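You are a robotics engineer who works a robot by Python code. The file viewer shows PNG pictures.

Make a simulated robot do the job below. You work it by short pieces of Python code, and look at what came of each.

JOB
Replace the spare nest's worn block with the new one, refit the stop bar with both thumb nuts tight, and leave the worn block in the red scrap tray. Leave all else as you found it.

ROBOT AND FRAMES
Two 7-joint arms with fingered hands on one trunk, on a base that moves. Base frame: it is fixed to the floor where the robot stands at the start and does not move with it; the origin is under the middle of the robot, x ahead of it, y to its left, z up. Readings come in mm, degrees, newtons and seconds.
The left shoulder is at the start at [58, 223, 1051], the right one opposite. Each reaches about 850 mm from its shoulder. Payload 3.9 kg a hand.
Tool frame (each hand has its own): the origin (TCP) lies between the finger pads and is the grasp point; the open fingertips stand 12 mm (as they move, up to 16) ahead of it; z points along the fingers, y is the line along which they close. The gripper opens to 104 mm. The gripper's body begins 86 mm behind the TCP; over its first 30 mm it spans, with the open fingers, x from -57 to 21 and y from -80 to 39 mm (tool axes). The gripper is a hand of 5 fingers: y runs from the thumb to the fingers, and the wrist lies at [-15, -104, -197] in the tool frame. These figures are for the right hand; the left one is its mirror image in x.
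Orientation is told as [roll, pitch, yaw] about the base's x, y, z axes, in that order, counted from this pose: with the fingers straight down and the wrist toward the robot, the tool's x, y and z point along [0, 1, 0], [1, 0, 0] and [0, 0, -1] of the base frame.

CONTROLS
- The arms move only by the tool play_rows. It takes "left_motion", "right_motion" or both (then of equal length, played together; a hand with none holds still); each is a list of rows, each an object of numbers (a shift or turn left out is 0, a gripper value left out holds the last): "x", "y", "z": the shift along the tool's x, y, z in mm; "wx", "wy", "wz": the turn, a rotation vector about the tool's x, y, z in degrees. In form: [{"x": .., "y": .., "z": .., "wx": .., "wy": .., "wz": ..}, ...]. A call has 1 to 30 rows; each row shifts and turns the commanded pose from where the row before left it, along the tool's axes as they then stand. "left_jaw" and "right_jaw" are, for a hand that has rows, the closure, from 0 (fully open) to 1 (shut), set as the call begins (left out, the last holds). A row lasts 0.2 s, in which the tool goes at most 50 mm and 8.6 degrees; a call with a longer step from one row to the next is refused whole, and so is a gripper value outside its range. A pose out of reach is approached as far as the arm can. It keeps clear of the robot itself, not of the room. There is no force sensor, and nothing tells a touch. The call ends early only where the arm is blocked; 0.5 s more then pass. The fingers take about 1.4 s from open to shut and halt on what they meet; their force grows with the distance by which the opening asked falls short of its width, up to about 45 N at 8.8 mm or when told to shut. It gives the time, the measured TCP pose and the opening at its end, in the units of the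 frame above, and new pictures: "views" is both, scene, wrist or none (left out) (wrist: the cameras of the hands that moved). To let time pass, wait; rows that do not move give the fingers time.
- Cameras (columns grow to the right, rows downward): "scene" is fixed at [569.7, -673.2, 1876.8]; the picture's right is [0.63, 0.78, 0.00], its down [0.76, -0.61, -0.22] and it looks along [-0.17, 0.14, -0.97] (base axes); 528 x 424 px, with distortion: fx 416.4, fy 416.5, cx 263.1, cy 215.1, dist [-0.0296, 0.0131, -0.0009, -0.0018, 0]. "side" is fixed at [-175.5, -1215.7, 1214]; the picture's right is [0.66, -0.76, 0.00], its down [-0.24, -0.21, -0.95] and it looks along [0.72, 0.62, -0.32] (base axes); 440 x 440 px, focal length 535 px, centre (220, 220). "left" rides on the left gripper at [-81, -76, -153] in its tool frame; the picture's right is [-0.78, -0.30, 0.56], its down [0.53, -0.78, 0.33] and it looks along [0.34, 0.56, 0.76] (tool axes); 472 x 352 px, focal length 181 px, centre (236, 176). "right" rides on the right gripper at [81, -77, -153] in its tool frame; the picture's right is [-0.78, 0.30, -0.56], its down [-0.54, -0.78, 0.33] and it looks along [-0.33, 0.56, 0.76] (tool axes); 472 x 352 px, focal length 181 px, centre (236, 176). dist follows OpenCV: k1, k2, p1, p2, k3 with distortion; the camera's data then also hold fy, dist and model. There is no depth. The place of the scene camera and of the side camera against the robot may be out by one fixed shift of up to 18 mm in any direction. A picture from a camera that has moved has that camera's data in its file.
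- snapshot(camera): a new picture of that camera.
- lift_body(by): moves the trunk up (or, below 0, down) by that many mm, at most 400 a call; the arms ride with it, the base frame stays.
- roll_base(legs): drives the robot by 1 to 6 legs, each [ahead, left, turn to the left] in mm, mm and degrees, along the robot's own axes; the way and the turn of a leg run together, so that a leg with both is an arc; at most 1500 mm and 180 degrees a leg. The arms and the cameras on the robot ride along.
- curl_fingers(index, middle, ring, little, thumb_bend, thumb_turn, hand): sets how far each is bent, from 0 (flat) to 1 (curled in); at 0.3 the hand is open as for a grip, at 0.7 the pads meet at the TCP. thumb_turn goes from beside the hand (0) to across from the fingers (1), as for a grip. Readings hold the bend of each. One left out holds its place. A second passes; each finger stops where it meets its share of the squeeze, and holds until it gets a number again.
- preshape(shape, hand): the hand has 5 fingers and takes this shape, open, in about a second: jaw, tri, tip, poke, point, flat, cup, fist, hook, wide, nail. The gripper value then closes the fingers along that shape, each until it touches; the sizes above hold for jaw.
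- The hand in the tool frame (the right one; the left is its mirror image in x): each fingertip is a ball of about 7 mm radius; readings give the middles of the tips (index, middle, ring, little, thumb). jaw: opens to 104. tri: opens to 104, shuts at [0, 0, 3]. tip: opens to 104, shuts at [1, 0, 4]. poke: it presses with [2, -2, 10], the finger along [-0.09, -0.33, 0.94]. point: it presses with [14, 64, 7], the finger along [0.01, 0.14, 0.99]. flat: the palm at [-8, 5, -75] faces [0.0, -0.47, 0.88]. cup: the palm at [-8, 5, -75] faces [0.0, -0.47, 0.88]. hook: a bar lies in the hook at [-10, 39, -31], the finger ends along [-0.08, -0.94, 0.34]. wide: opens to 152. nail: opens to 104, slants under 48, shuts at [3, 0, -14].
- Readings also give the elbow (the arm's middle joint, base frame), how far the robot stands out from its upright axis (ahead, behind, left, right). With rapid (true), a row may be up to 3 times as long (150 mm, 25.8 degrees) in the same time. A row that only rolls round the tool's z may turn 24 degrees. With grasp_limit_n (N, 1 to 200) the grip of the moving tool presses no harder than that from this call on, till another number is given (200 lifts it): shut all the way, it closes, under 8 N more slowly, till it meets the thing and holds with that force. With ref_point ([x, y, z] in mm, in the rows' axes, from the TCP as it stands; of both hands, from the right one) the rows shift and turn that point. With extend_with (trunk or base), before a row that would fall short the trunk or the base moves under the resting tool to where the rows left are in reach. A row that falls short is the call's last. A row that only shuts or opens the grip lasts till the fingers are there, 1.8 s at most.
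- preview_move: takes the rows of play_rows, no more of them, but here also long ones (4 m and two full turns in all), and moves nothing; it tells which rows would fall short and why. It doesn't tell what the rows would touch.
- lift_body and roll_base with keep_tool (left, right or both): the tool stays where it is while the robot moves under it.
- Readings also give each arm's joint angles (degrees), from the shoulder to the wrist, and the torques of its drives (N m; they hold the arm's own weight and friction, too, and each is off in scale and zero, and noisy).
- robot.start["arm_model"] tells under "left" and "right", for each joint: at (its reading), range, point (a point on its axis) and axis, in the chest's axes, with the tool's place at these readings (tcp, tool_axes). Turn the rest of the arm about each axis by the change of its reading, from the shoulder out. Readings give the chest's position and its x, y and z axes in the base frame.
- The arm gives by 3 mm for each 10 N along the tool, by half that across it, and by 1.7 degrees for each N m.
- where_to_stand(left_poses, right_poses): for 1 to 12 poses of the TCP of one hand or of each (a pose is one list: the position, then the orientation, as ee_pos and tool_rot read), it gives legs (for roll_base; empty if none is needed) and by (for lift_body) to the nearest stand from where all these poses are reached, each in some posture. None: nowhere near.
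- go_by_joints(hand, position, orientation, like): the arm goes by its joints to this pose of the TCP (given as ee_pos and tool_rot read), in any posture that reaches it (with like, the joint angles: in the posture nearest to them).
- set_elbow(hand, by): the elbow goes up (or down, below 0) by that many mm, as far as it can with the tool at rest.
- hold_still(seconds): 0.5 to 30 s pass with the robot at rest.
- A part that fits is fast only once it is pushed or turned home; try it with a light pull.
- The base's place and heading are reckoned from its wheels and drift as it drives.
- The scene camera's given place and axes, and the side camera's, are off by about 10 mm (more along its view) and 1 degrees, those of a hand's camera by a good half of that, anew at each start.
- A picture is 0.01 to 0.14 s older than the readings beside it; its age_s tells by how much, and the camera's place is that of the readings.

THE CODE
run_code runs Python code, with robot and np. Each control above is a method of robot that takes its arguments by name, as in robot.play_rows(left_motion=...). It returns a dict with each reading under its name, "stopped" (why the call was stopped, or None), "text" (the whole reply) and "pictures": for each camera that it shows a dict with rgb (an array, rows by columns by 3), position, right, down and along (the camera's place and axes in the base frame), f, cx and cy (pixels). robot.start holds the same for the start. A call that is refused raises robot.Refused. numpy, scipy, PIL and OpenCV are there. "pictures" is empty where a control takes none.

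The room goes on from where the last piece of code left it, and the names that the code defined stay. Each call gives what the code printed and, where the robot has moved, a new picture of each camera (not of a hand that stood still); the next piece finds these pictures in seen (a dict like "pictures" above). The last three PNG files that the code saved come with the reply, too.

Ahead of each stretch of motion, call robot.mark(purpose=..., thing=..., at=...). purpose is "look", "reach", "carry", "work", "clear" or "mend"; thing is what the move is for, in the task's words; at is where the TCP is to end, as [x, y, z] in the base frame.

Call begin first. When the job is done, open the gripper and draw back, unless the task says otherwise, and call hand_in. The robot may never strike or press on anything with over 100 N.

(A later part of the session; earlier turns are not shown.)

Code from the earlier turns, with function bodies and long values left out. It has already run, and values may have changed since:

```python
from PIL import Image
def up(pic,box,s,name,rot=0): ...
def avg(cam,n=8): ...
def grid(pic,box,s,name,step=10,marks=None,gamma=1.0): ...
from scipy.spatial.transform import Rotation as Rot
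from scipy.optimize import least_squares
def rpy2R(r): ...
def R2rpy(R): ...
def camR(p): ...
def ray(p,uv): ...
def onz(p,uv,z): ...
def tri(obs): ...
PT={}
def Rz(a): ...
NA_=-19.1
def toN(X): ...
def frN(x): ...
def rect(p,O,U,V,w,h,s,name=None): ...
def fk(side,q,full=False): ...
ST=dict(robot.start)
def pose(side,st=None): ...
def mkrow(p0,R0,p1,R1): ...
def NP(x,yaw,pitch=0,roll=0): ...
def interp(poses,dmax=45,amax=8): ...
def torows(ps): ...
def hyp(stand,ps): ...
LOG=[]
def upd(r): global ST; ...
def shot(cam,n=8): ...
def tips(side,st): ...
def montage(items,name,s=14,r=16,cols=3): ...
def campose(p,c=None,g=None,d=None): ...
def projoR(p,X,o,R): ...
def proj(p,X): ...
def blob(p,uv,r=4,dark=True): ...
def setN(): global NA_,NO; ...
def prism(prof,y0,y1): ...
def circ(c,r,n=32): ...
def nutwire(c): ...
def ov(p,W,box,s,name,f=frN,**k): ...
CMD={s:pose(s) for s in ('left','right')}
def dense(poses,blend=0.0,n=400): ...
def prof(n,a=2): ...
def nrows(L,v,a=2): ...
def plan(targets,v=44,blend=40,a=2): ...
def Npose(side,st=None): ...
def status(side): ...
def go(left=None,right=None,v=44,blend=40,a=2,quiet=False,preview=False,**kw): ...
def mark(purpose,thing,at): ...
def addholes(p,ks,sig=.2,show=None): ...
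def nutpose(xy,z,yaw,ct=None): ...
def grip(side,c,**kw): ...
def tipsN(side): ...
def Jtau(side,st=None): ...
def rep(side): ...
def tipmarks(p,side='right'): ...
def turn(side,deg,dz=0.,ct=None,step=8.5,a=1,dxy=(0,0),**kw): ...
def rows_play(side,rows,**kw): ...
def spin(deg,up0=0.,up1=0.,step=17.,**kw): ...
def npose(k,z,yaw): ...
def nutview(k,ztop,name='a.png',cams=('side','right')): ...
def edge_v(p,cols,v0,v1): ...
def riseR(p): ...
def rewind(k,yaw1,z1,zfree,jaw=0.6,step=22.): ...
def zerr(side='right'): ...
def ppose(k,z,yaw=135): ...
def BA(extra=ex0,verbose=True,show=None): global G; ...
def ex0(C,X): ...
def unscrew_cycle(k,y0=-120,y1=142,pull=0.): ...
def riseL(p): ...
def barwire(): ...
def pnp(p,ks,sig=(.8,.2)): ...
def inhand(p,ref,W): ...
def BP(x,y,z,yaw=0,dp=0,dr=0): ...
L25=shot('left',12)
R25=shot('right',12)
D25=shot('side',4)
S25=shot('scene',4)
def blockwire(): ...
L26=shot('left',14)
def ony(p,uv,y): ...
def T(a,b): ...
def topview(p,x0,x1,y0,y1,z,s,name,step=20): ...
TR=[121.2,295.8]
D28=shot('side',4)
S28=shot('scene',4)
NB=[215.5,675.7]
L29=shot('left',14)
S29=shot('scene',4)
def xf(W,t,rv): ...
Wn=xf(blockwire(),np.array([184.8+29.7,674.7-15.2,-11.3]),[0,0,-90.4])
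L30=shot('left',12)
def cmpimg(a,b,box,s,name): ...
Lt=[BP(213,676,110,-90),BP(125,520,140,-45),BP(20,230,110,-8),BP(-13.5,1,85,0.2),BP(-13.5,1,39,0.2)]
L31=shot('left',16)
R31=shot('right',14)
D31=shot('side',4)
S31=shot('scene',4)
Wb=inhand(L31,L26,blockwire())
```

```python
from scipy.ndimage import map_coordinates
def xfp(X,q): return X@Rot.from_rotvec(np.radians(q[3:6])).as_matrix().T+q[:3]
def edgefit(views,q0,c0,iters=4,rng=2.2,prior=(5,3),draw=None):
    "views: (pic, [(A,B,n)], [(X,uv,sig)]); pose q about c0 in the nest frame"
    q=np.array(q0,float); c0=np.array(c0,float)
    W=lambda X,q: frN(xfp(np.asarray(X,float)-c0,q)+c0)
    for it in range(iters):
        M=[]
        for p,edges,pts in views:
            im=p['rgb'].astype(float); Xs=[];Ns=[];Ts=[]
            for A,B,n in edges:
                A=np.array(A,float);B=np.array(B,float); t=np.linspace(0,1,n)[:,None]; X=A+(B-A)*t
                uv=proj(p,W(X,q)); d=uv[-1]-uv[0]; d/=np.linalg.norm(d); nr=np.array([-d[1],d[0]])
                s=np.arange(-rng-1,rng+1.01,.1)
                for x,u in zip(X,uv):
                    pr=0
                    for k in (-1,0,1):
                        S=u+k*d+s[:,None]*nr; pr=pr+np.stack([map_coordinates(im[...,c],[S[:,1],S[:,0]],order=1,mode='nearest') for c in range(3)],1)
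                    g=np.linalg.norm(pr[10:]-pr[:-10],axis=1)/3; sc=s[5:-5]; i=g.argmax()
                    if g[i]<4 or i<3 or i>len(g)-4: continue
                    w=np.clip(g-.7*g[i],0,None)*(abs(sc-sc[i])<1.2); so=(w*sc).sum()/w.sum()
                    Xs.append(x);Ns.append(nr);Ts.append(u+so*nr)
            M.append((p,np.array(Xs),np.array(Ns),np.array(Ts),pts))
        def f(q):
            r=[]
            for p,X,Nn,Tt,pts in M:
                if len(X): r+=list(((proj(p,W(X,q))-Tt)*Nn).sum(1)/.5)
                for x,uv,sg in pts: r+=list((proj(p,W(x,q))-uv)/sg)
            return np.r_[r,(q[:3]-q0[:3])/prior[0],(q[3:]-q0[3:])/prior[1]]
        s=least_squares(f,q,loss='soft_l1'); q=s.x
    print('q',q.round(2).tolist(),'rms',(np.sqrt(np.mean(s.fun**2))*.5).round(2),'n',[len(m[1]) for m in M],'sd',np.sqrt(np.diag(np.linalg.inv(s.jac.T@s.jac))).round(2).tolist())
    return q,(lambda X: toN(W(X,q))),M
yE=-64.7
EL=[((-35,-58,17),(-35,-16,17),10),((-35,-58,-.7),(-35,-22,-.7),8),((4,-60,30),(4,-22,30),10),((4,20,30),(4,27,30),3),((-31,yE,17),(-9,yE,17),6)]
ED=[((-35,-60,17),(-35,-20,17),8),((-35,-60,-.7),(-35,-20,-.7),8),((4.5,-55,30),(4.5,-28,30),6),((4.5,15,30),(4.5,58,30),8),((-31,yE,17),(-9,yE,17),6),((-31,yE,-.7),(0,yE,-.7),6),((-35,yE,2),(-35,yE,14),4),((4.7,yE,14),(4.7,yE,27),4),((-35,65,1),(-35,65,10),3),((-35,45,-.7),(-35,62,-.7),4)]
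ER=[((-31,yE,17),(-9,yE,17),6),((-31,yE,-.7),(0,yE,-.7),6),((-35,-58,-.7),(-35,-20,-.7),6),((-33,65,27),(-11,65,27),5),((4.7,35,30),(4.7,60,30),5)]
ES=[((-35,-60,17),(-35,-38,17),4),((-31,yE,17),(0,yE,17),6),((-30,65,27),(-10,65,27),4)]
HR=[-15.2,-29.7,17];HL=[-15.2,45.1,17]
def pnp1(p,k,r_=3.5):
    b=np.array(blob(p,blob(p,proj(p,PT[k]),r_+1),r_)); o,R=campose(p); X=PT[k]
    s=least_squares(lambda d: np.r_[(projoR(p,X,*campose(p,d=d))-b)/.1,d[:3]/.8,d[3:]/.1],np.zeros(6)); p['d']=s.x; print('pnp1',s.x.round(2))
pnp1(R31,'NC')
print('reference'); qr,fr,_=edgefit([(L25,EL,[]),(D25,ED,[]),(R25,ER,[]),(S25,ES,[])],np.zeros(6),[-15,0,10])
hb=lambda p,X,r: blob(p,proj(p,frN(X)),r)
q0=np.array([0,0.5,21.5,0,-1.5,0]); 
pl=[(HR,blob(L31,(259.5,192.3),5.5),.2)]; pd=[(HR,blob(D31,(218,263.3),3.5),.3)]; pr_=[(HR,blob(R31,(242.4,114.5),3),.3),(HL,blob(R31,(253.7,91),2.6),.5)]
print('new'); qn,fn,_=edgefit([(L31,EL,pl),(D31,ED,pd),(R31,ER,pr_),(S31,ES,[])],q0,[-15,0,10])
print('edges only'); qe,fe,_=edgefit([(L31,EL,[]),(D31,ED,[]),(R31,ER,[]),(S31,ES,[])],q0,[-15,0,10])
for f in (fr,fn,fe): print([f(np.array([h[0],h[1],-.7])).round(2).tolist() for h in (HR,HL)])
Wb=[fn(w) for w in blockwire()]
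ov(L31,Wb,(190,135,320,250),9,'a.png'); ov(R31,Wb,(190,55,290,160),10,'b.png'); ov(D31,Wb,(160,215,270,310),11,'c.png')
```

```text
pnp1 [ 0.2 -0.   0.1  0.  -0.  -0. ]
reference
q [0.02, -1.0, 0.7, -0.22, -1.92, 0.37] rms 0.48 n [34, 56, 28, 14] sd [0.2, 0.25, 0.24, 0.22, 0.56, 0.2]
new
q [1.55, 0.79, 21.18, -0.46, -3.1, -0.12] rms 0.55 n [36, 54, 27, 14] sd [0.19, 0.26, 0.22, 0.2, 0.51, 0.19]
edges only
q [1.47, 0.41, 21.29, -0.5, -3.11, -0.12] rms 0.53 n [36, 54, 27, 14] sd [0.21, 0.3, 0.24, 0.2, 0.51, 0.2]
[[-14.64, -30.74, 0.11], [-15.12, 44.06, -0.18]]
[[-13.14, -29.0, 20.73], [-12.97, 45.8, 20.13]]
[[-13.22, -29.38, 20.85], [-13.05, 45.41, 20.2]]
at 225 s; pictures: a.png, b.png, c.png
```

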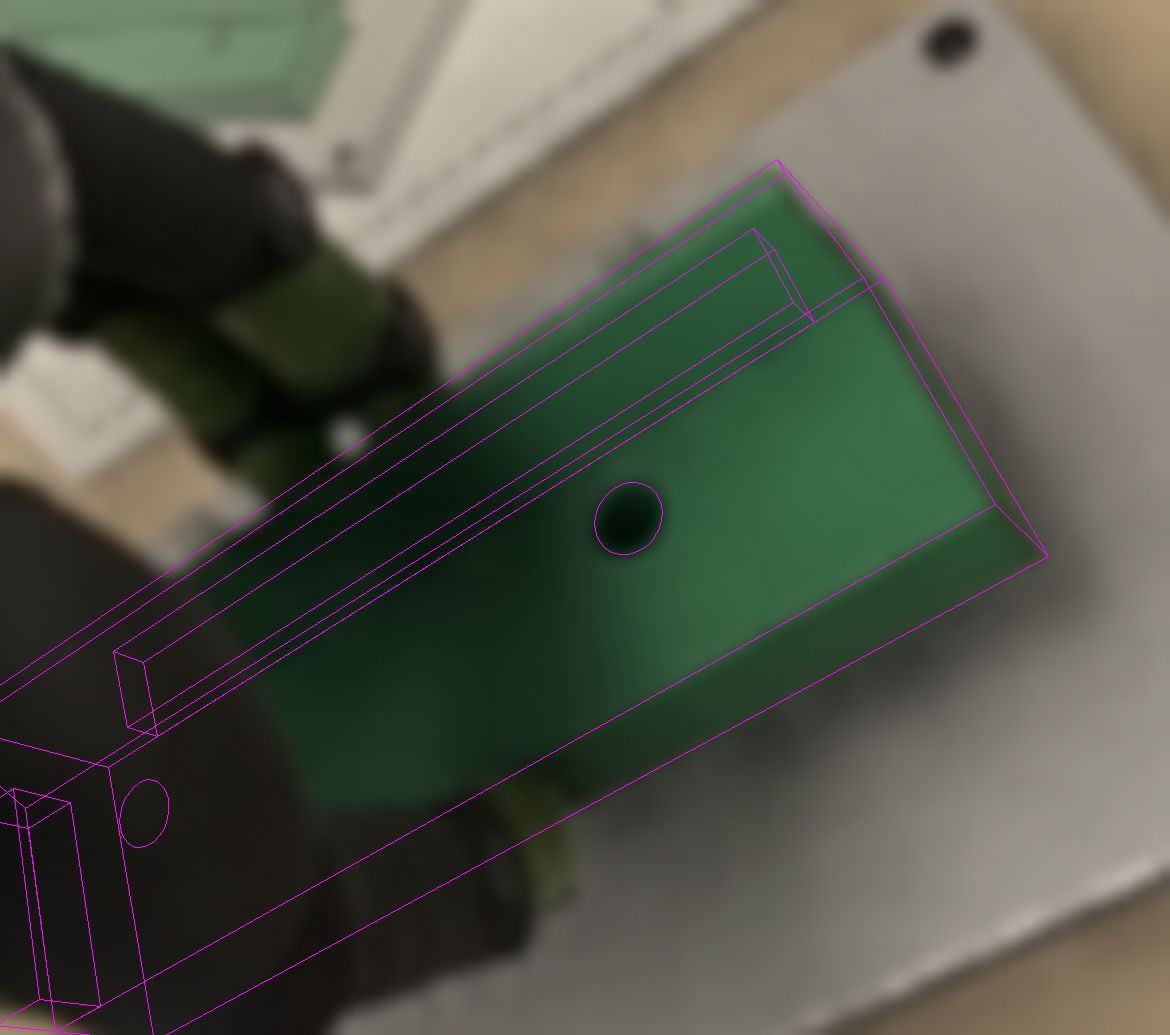

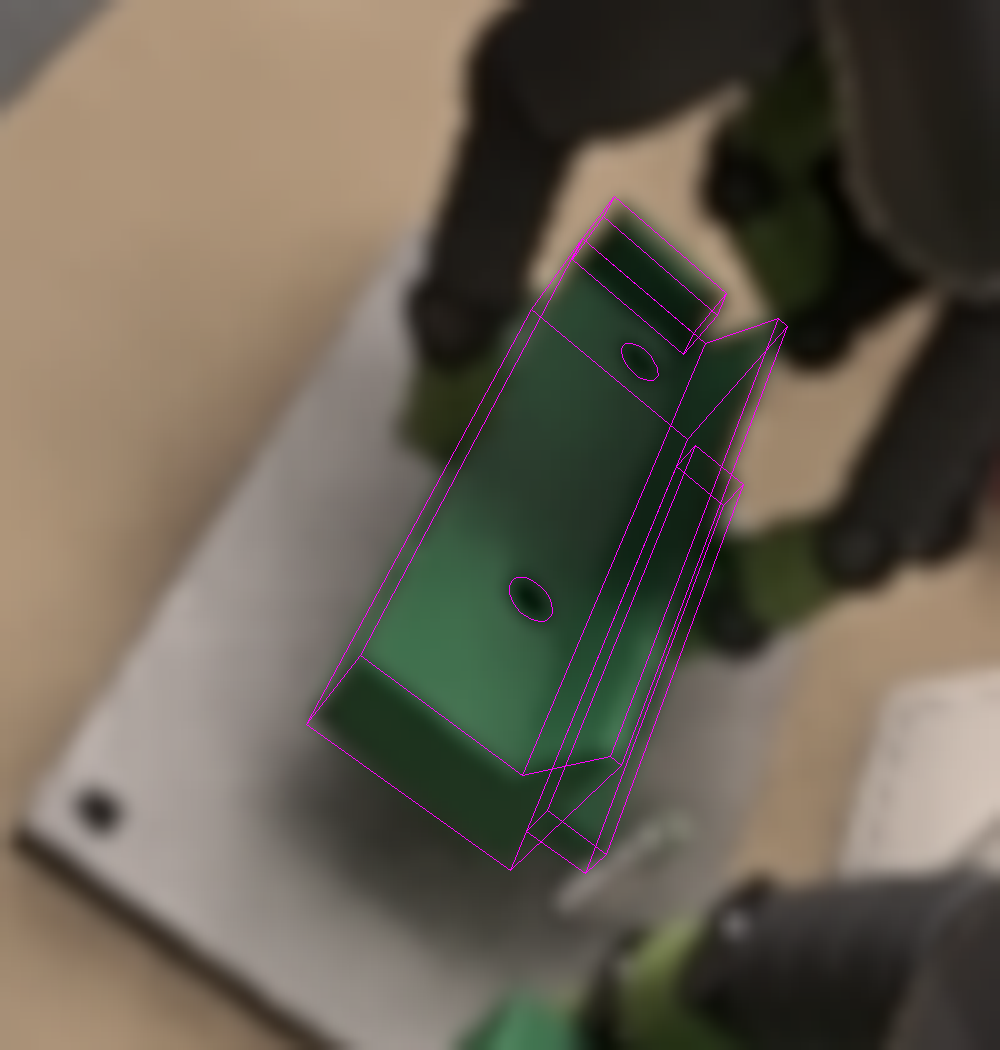

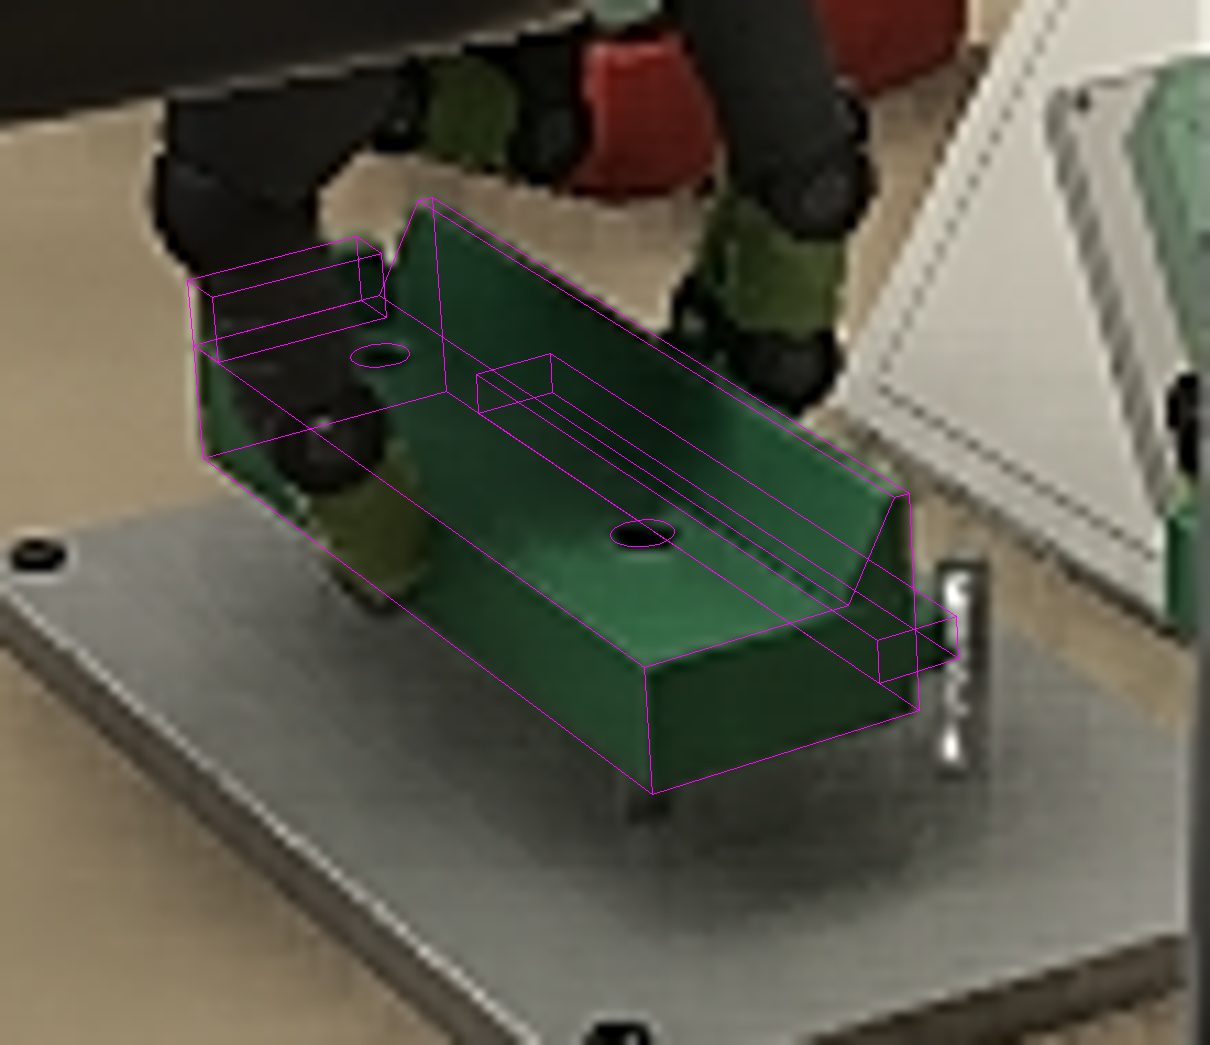

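```python
it=[]
for p in (S28,D28):
    for c,z in (([-15.2,-29.7],12),([-15.2,45.1],12),([30.3,-37.9],28.5),([30.3,38],28.5)):
        it.append((p,proj(p,frN([*c,z*.6])),[proj(p,frN(circ([*c,zz],4))) for zz in (-.7,z)]))
montage(it,'a.png',s=15,r=12,cols=4)
```

```text
at 225 s; pictures: a.png
```

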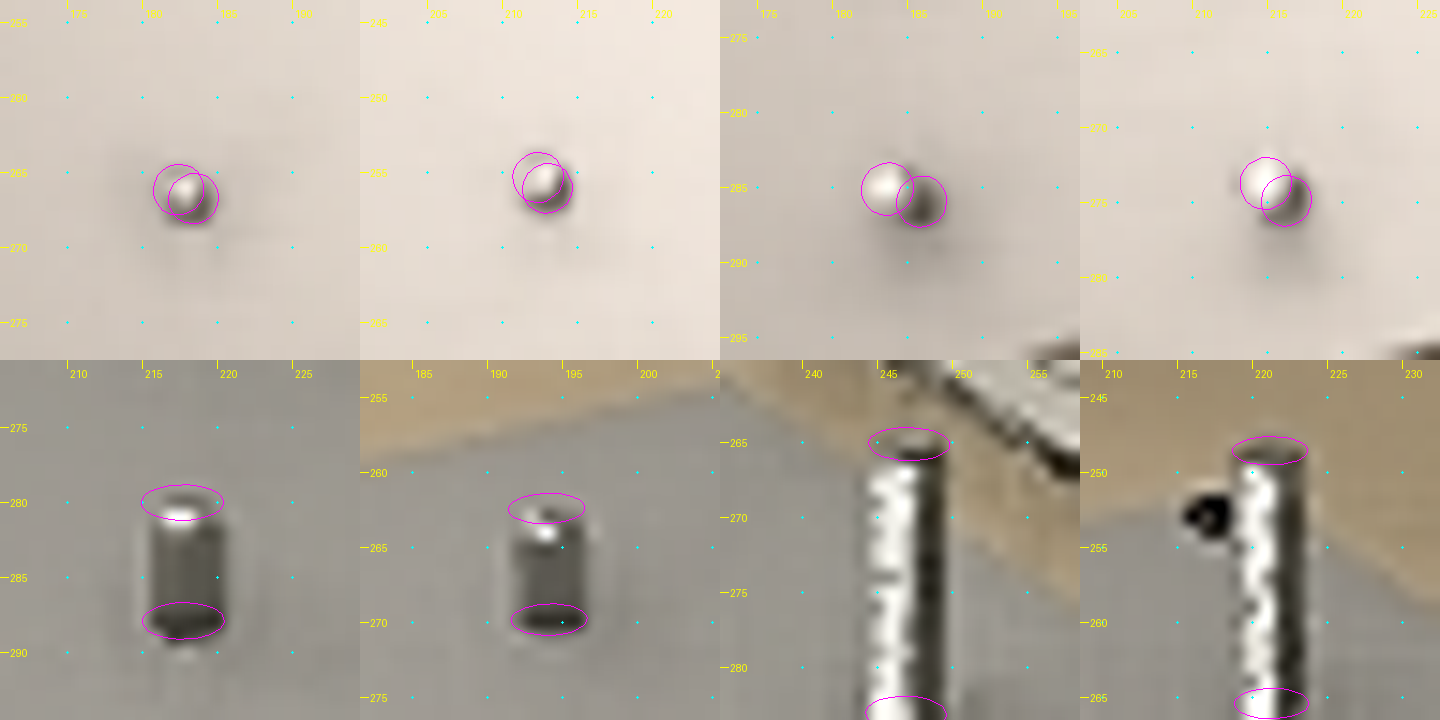

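```python
def adj(P,c,dt,rv):
    "rotate pose P about nest point c by rv (deg, nest axes), then shift by dt"
    Rm=Rz(NA_)@Rot.from_rotvec(np.radians(rv)).as_matrix()@Rz(-NA_); cw=frN(c)
    return cw+Rm@(P[0]-cw)+Rz(NA_)@np.array(dt,float), Rm@P[1]
P1=adj(CMD['left'],[-13.2,8,20.4],[-1.85,-1.0,-4],[.35,1.7,.3])
P2=(P1[0]+[0,0,-11],P1[1])
mark('carry','new block',P1[0]+[0,0,-18])
go(left=[P1,P2],v=4.5,blend=1,a=1); print(ST['left_joint torques'],LOG[-2]['left_joint torques'])
L32=shot('left',12);R32=shot('right',10);D32=shot('side',4);S32=shot('scene',4); pnp(L32,['NA','NC','ND']); pnp1(R32,'NC')
q2,f2,_=edgefit([(L32,EL,[]),(D32,ED,[]),(R32,ER,[]),(S32,ES,[])],np.array([0,-.5,6.5,0,-1.5,0]),[-15,0,10])
Wb=[f2(w) for w in blockwire()]
ov(L32,Wb,(190,135,320,250),9,'a.png'); ov(D32,Wb,(160,215,270,310),11,'c.png')
```

```text
left t 226.7 N [-14.6   0.1  26.4] rpy [0.5, -4.5, 0.48] err [0.2, 0.26, 2.47] [0.14, -0.2, 0.03] w 30.4
[12.29, 1.41, 2.55, 0.67, 0.05, -0.38, -0.14] [13.86, 3.29, 3.94, 0.01, -1.21, -0.56, -0.04]
pnp N [-16.27, -0.55, 27.56] [0.52, -4.55, 0.45] res [-0.04, -0.01, 0.09, 0.04, -0.08, -0.03]
pnp1 [ 0.1 -0.1 -0.  -0.  -0.  -0. ]
q [-0.5, -0.37, 9.11, 3.65, -1.21, 1.03] rms 0.51 n [34, 55, 26, 14] sd [0.24, 0.24, 0.29, 0.27, 0.57, 0.24]
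at 227 s; pictures: scene, left, side, a.png, c.png
```

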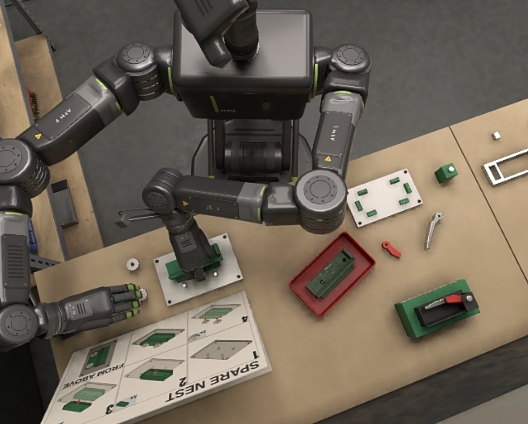

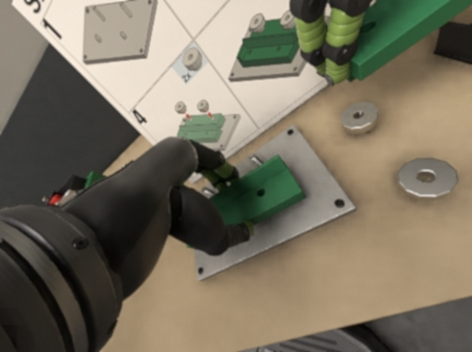

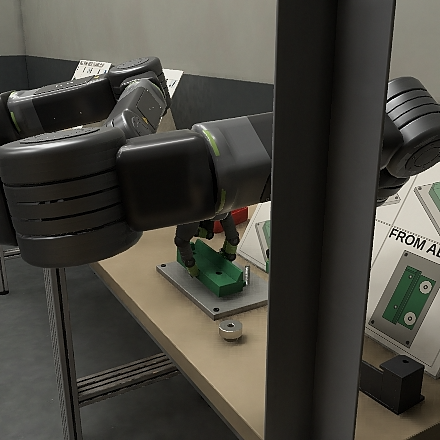

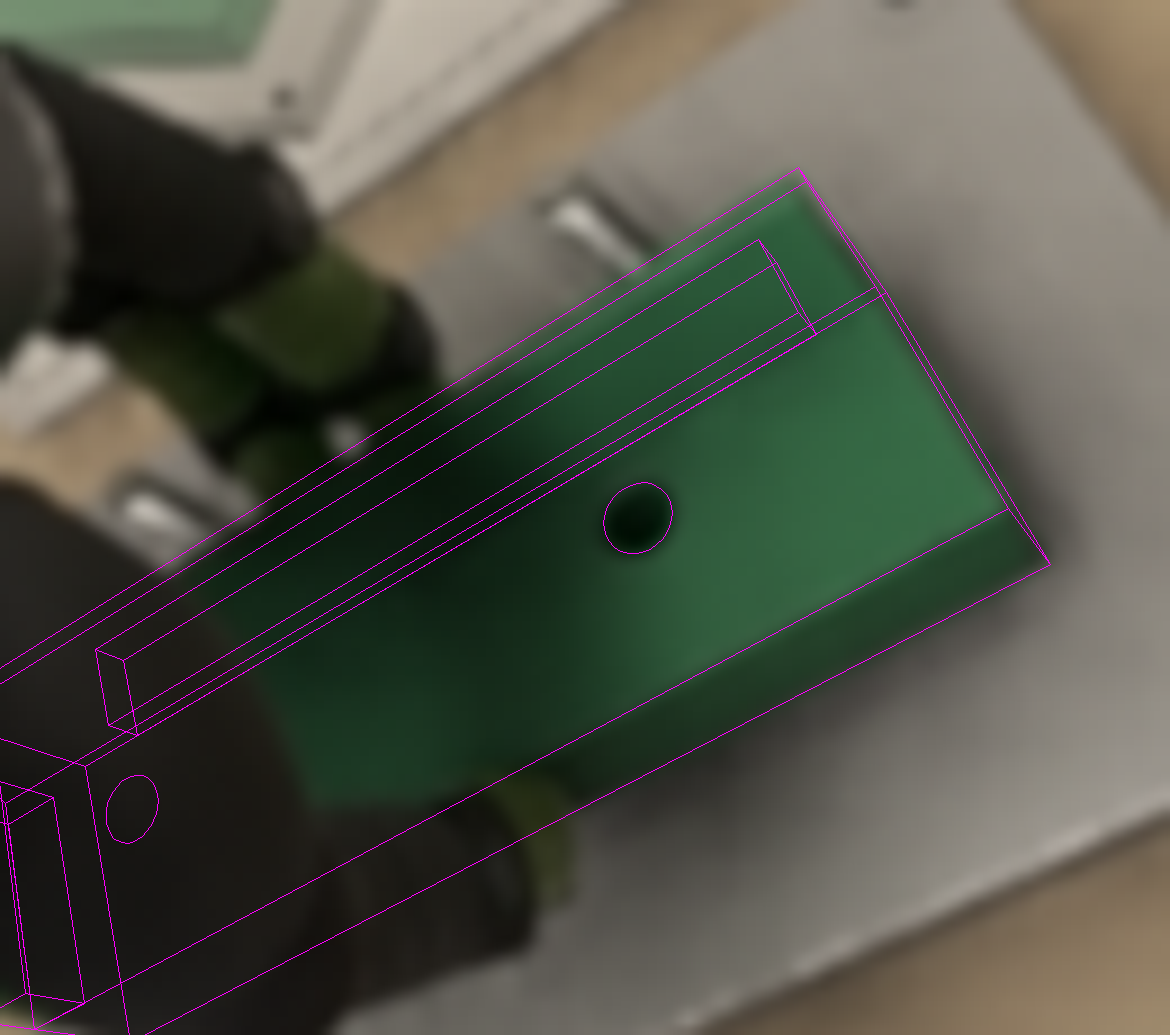

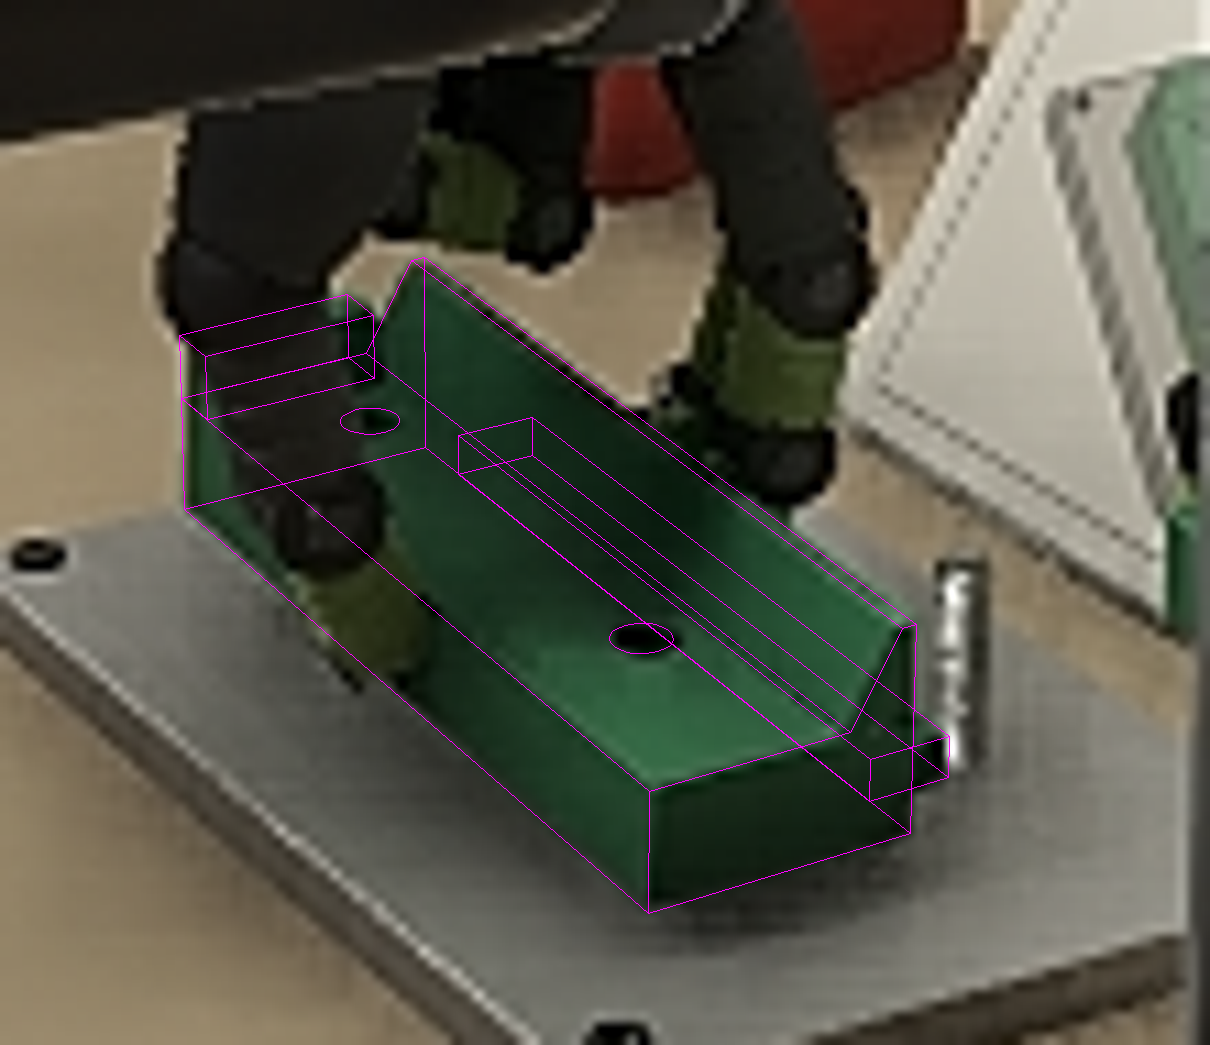

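```python
print([f2(np.array([h[0],h[1],-.7])).round(2).tolist() for h in (HR,HL)])
mark('work','new block',CMD['left'][0])
Pa=adj(CMD['left'],[-15.2,-29.7,8],[0.3,-0.6,0.5],[0,0,-1.1])
Pb=adj(Pa,[-15.2,0,8],[0,0,0],[-1.5,0,0])
go(left=[Pa,Pb],v=4,blend=2,a=1); print(ST['left_joint torques'])
def blockcheck(q0,draw=True):
    global Lc,Rc,Dc,Sc
    Lc=shot('left',12);Rc=shot('right',10);Dc=shot('side',4);Sc=shot('scene',4); pnp(Lc,['NA','NC','ND']); pnp1(Rc,'NC')
    q,f,_=edgefit([(Lc,EL,[]),(Dc,ED,[]),(Rc,ER,[]),(Sc,ES,[])],np.array(q0,float),[-15,0,10],iters=5)
    print([f(np.array([h[0],h[1],-.7])).round(2).tolist() for h in (HR,HL)])
    Wb=[f(w) for w in blockwire()]
    if draw: ov(Lc,Wb,(190,135,320,250),8,'a.png'); ov(Dc,Wb,(160,215,270,310),10,'c.png')
    return q
q=blockcheck([0,-.5,7.5,1.5,-1.5,.4])
```

```text
[[-14.93, -29.32, 6.54], [-16.32, 45.31, 11.3]]
left t 228.1 N [-14.6   0.5  26.3] rpy [-1.0, -4.5, -0.62] err [-0.68, 0.76, 1.86] [0.14, -0.18, -0.09] w 30.1
[11.43, 2.05, 2.98, 0.72, -0.01, -0.28, -0.22]
pnp N [-16.14, 0.22, 26.77] [-1.03, -4.56, -0.57] res [-0.0, 0.01, 0.06, 0.04, -0.07, -0.03]
pnp1 [ 0.1 -0.   0.   0.  -0.  -0. ]
q [-0.56, -0.45, 9.11, 3.92, -1.4, 0.99] rms 0.45 n [34, 55, 26, 14] sd [0.23, 0.23, 0.28, 0.27, 0.55, 0.24]
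[[-14.97, -29.34, 6.41], [-16.33, 45.27, 11.5]]
at 228 s; pictures: scene, side, a.png, c.png
```

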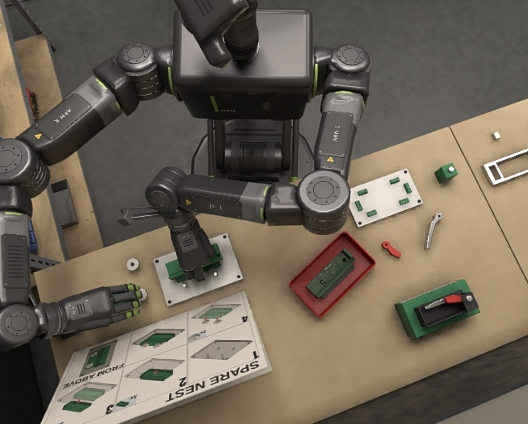

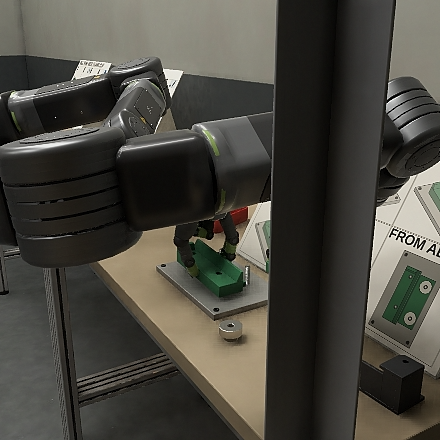

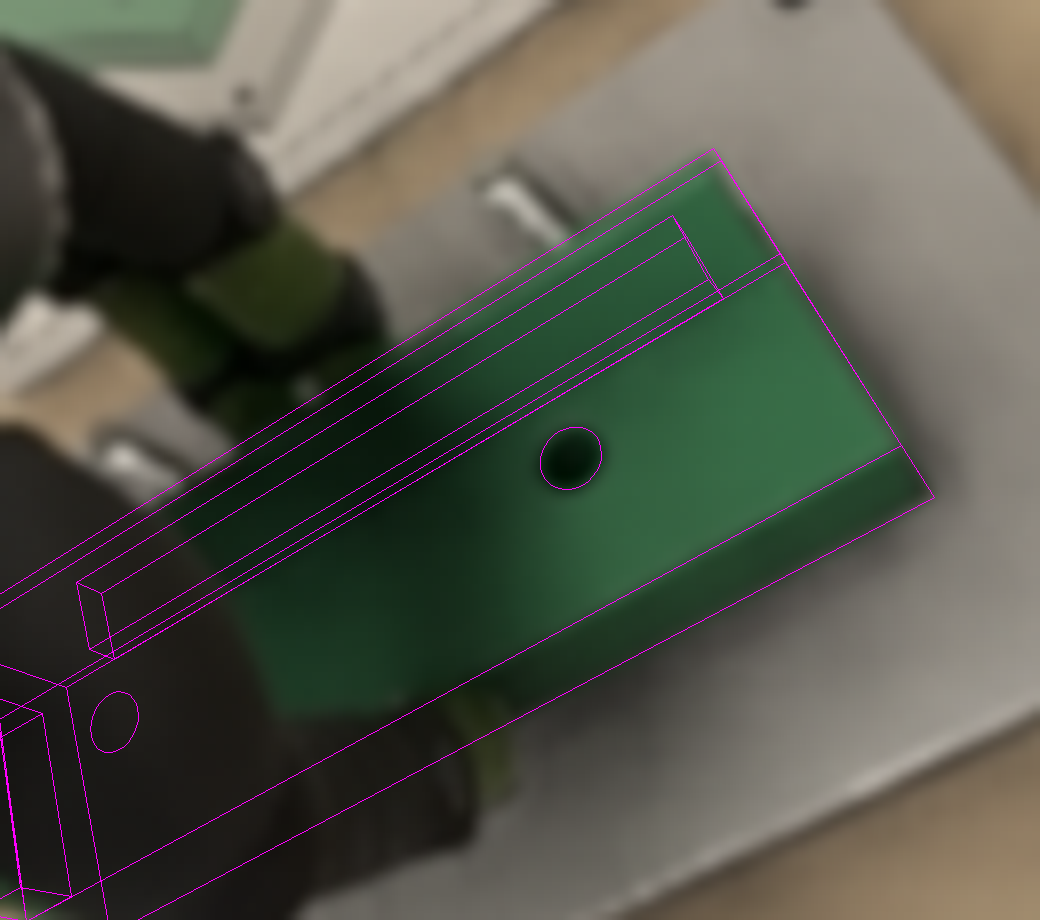

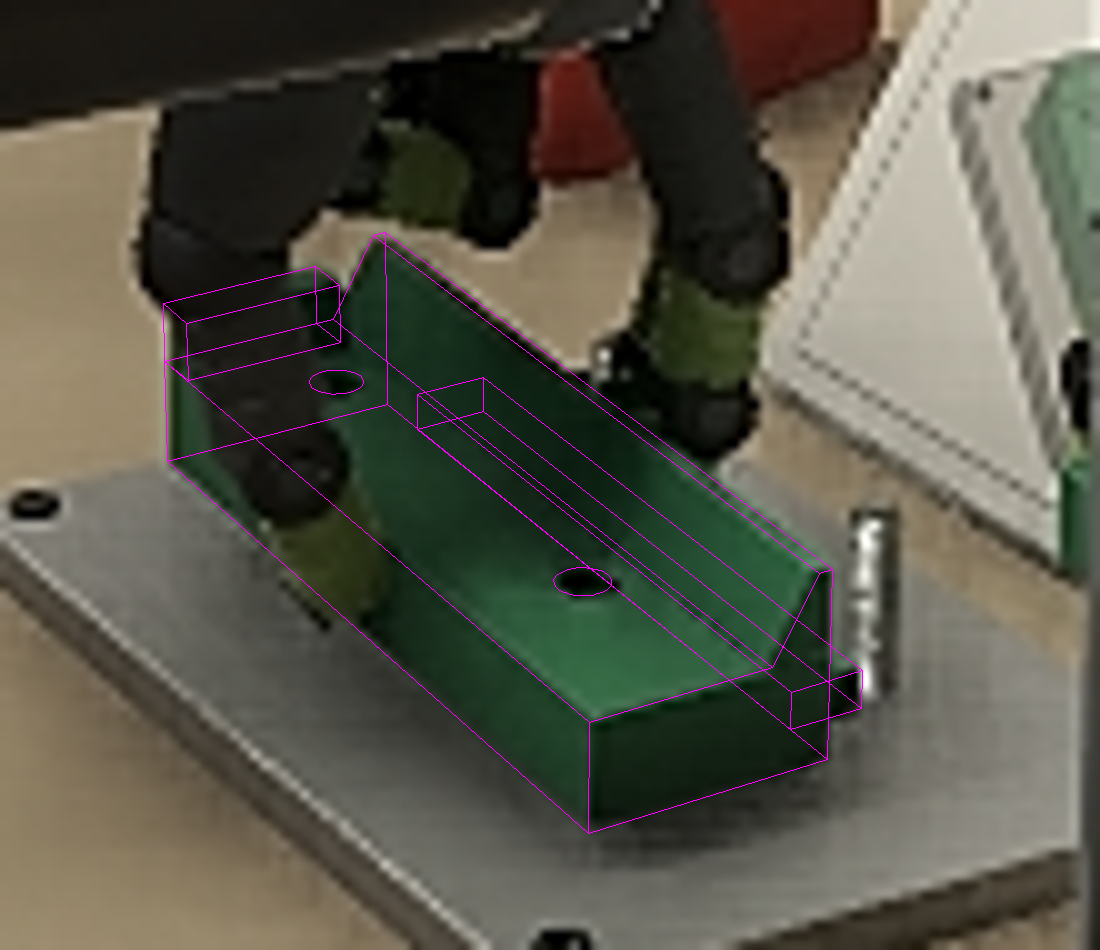

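```python
mark('mend','new block',CMD['left'][0]+[0,0,8])
go(left=[(CMD['left'][0]+[0,0,8.5],CMD['left'][1])],v=4,a=1); print(ST['left_joint torques'])
q=blockcheck([0,-.5,14,1.5,-1.5,0])
```

```text
left t 229.2 N [-16.2  -0.1  32.4] rpy [-1.0, -4.4, -0.72] err [-2.28, 0.19, -0.54] [0.14, -0.08, -0.19] w 29.8
[13.87, 1.4, 4.25, -0.46, -1.09, -0.49, -0.05]
pnp N [-16.47, -0.59, 33.02] [-1.01, -4.42, -0.65] res [-0.02, -0.0, 0.06, -0.0, -0.05, -0.01]
pnp1 [ 0.3 -0.   0.1  0.  -0.  -0. ]
q [-0.7, 0.08, 14.77, -1.06, -1.27, -1.4] rms 0.59 n [34, 57, 25, 14] sd [0.23, 0.35, 0.27, 0.22, 0.56, 0.22]
[[-16.39, -29.81, 14.61], [-14.56, 44.96, 13.24]]
at 229 s; pictures: scene, left, side, a.png, c.png
```

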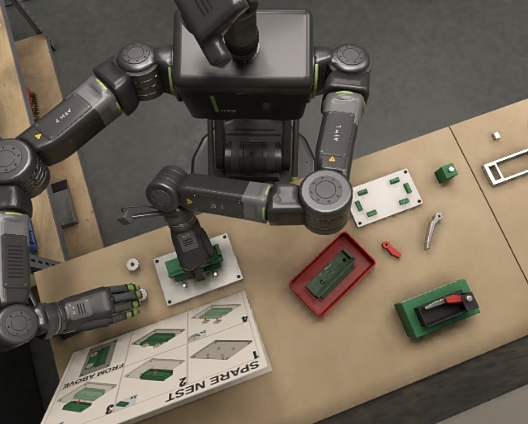

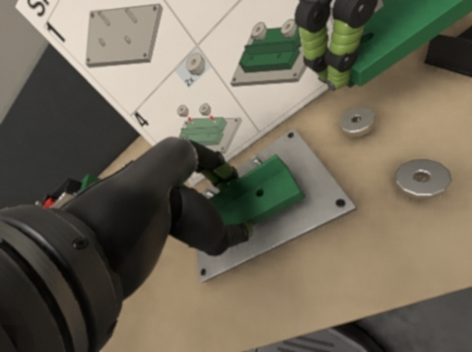

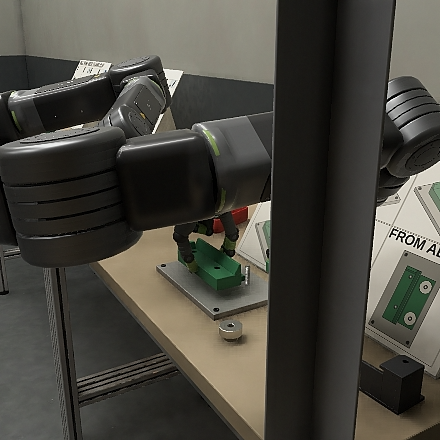

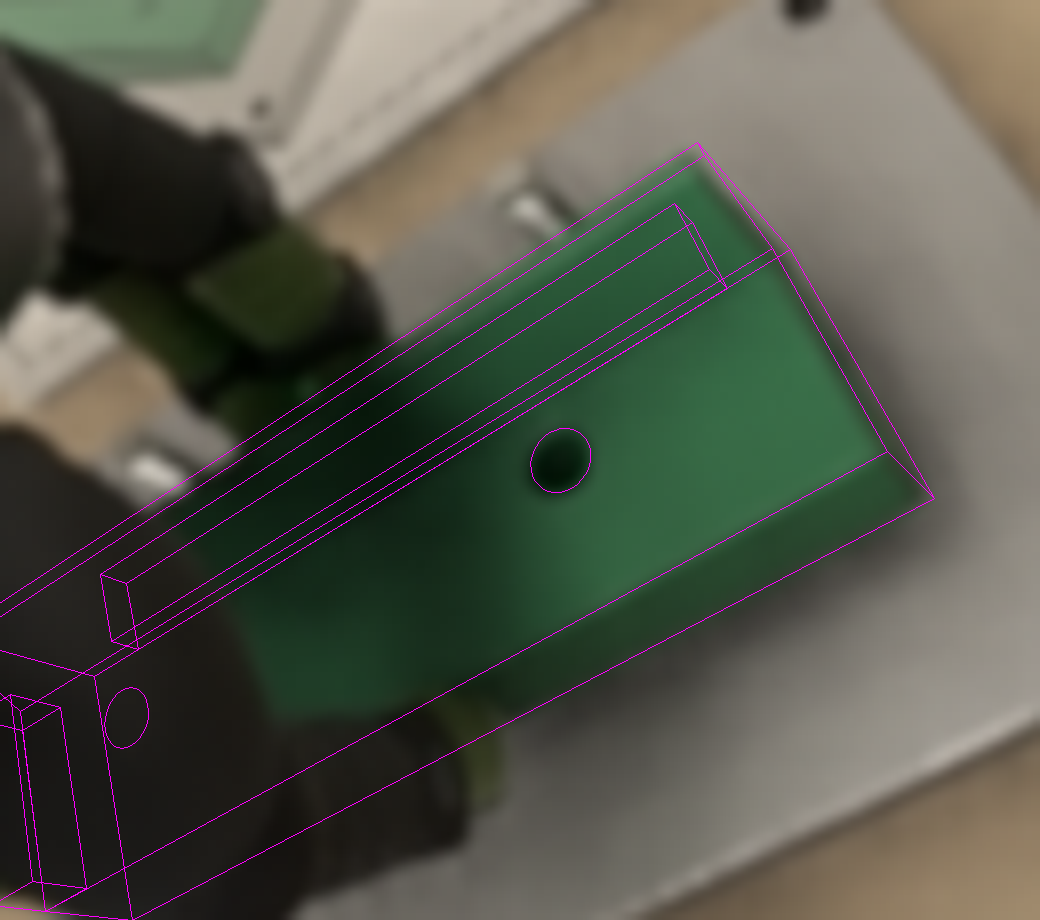

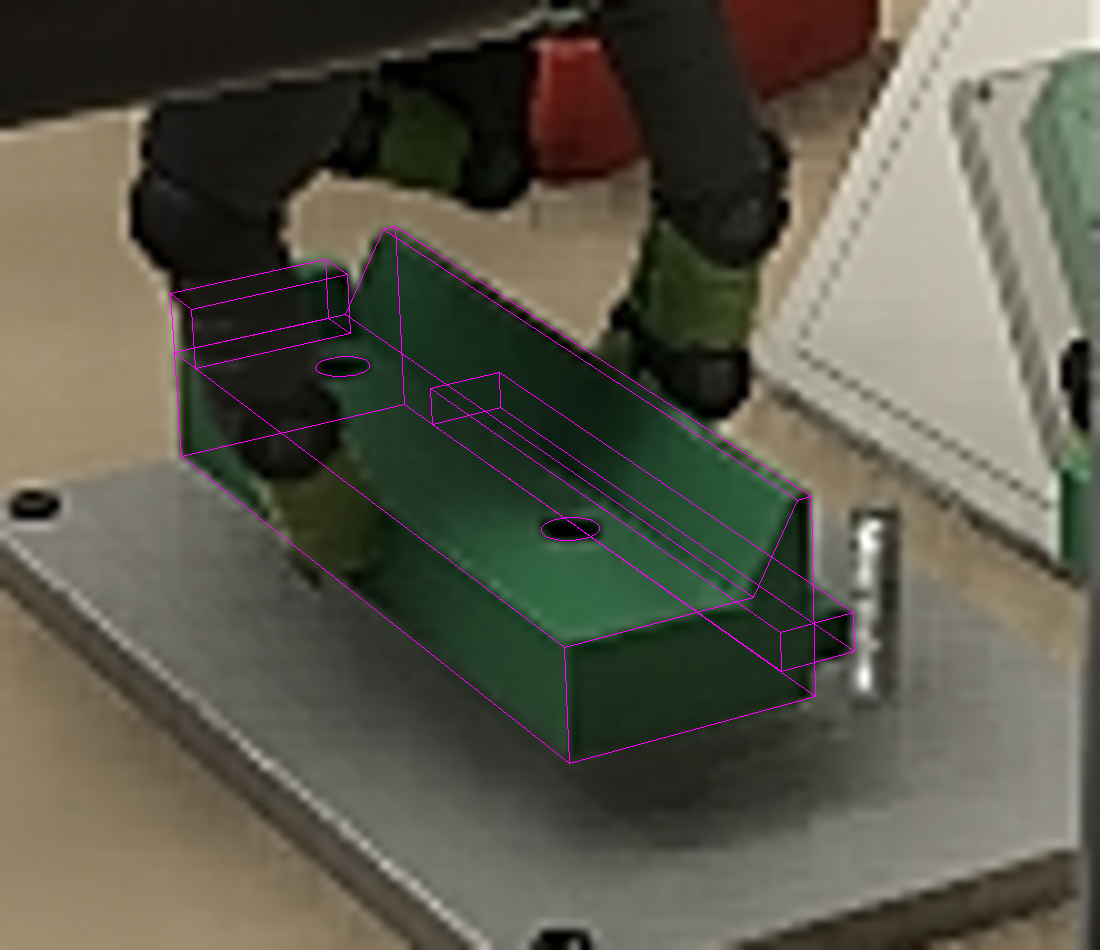

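```python
mark('work','new block',CMD['left'][0]+[0,0,-15])
go(left=[adj(CMD['left'],[-15.5,7.7,14],[0,-0.4,-2.2],[0.7,0,1.45])],v=5,a=1); print(ST['left_joint torques'])
q=blockcheck([0,-.5,13,-.3,-1.5,0],draw=False)
```

```text
left t 229.9 N [-15.5   0.3  29.5] rpy [-0.3, -4.4, 0.78] err [-1.76, 1.14, -1.14] [0.14, -0.08, -0.08] w 29.8
[13.34, 1.92, 3.52, -0.44, -1.03, -0.5, -0.03]
pnp N [-15.99, 0.31, 30.96] [-0.26, -4.46, 0.78] res [-0.04, -0.02, 0.08, 0.03, -0.09, -0.02]
pnp1 [ 0.2 -0.   0.1  0.  -0.  -0. ]
q [-0.73, 0.55, 12.64, -0.45, -1.16, -0.01] rms 0.59 n [36, 57, 22, 14] sd [0.23, 0.31, 0.27, 0.24, 0.58, 0.23]
[[-15.72, -29.23, 12.17], [-15.7, 45.56, 11.58]]
at 230 s; pictures: scene, side
```

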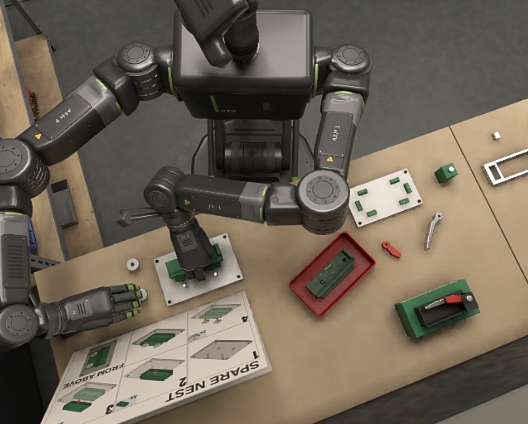

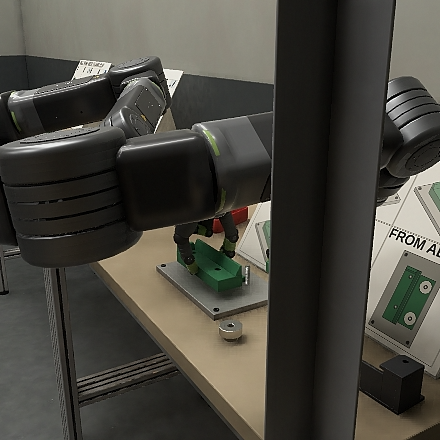

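```python
go(left=[adj(CMD['left'],[-15.5,7.7,12],[0.95,-1.1,0],[0.3,0,0])],v=5,a=1)
q=blockcheck([0,-.5,12.6,-.3,-1.2,0],draw=False)
if abs(q[0]-0.1)<.55 and abs(q[1]+.5)<.65:
    go(left=[(CMD['left'][0]+[0,0,-6],CMD['left'][1])],v=2,a=1); print(ST['left_joint torques'])
    q=blockcheck([0,-.5,7.5,0,-1.2,0])
```

```text
left t 230.4 N [-14.6  -1.2  29.8] rpy [-0.3, -4.4, 0.88] err [-1.86, 0.84, -0.8] [-0.16, -0.08, 0.02] w 29.8
pnp N [-15.72, -1.38, 30.19] [-0.31, -4.48, 0.87] res [-0.01, -0.03, 0.09, 0.05, -0.11, -0.02]
pnp1 [ 0.2 -0.   0.  -0.  -0.  -0. ]
q [-0.37, -0.34, 12.52, -0.2, -1.39, 0.38] rms 0.55 n [33, 56, 22, 14] sd [0.22, 0.29, 0.25, 0.23, 0.58, 0.23]
[[-15.11, -30.08, 11.93], [-15.6, 44.72, 11.66]]
left t 231.7 N [-13.3  -1.3  25.1] rpy [-0.4, -4.4, 0.78] err [-0.56, 0.77, 0.5] [-0.26, -0.08, -0.09] w 29.8
[14.15, 2.05, 3.93, -0.14, -1.14, -0.41, -0.08]
pnp N [-15.37, -1.13, 25.94] [-0.41, -4.47, 0.89] res [-0.02, 0.01, 0.08, 0.04, -0.11, -0.03]
pnp1 [ 0.2 -0.   0.1  0.  -0.  -0. ]
q [-0.03, -0.68, 7.82, -0.1, -1.36, 0.18] rms 0.52 n [34, 56, 22, 14] sd [0.25, 0.31, 0.29, 0.27, 0.55, 0.25]
[[-14.88, -30.4, 7.17], [-15.12, 44.4, 7.04]]
at 232 s; pictures: scene, left, side, a.png, c.png
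```

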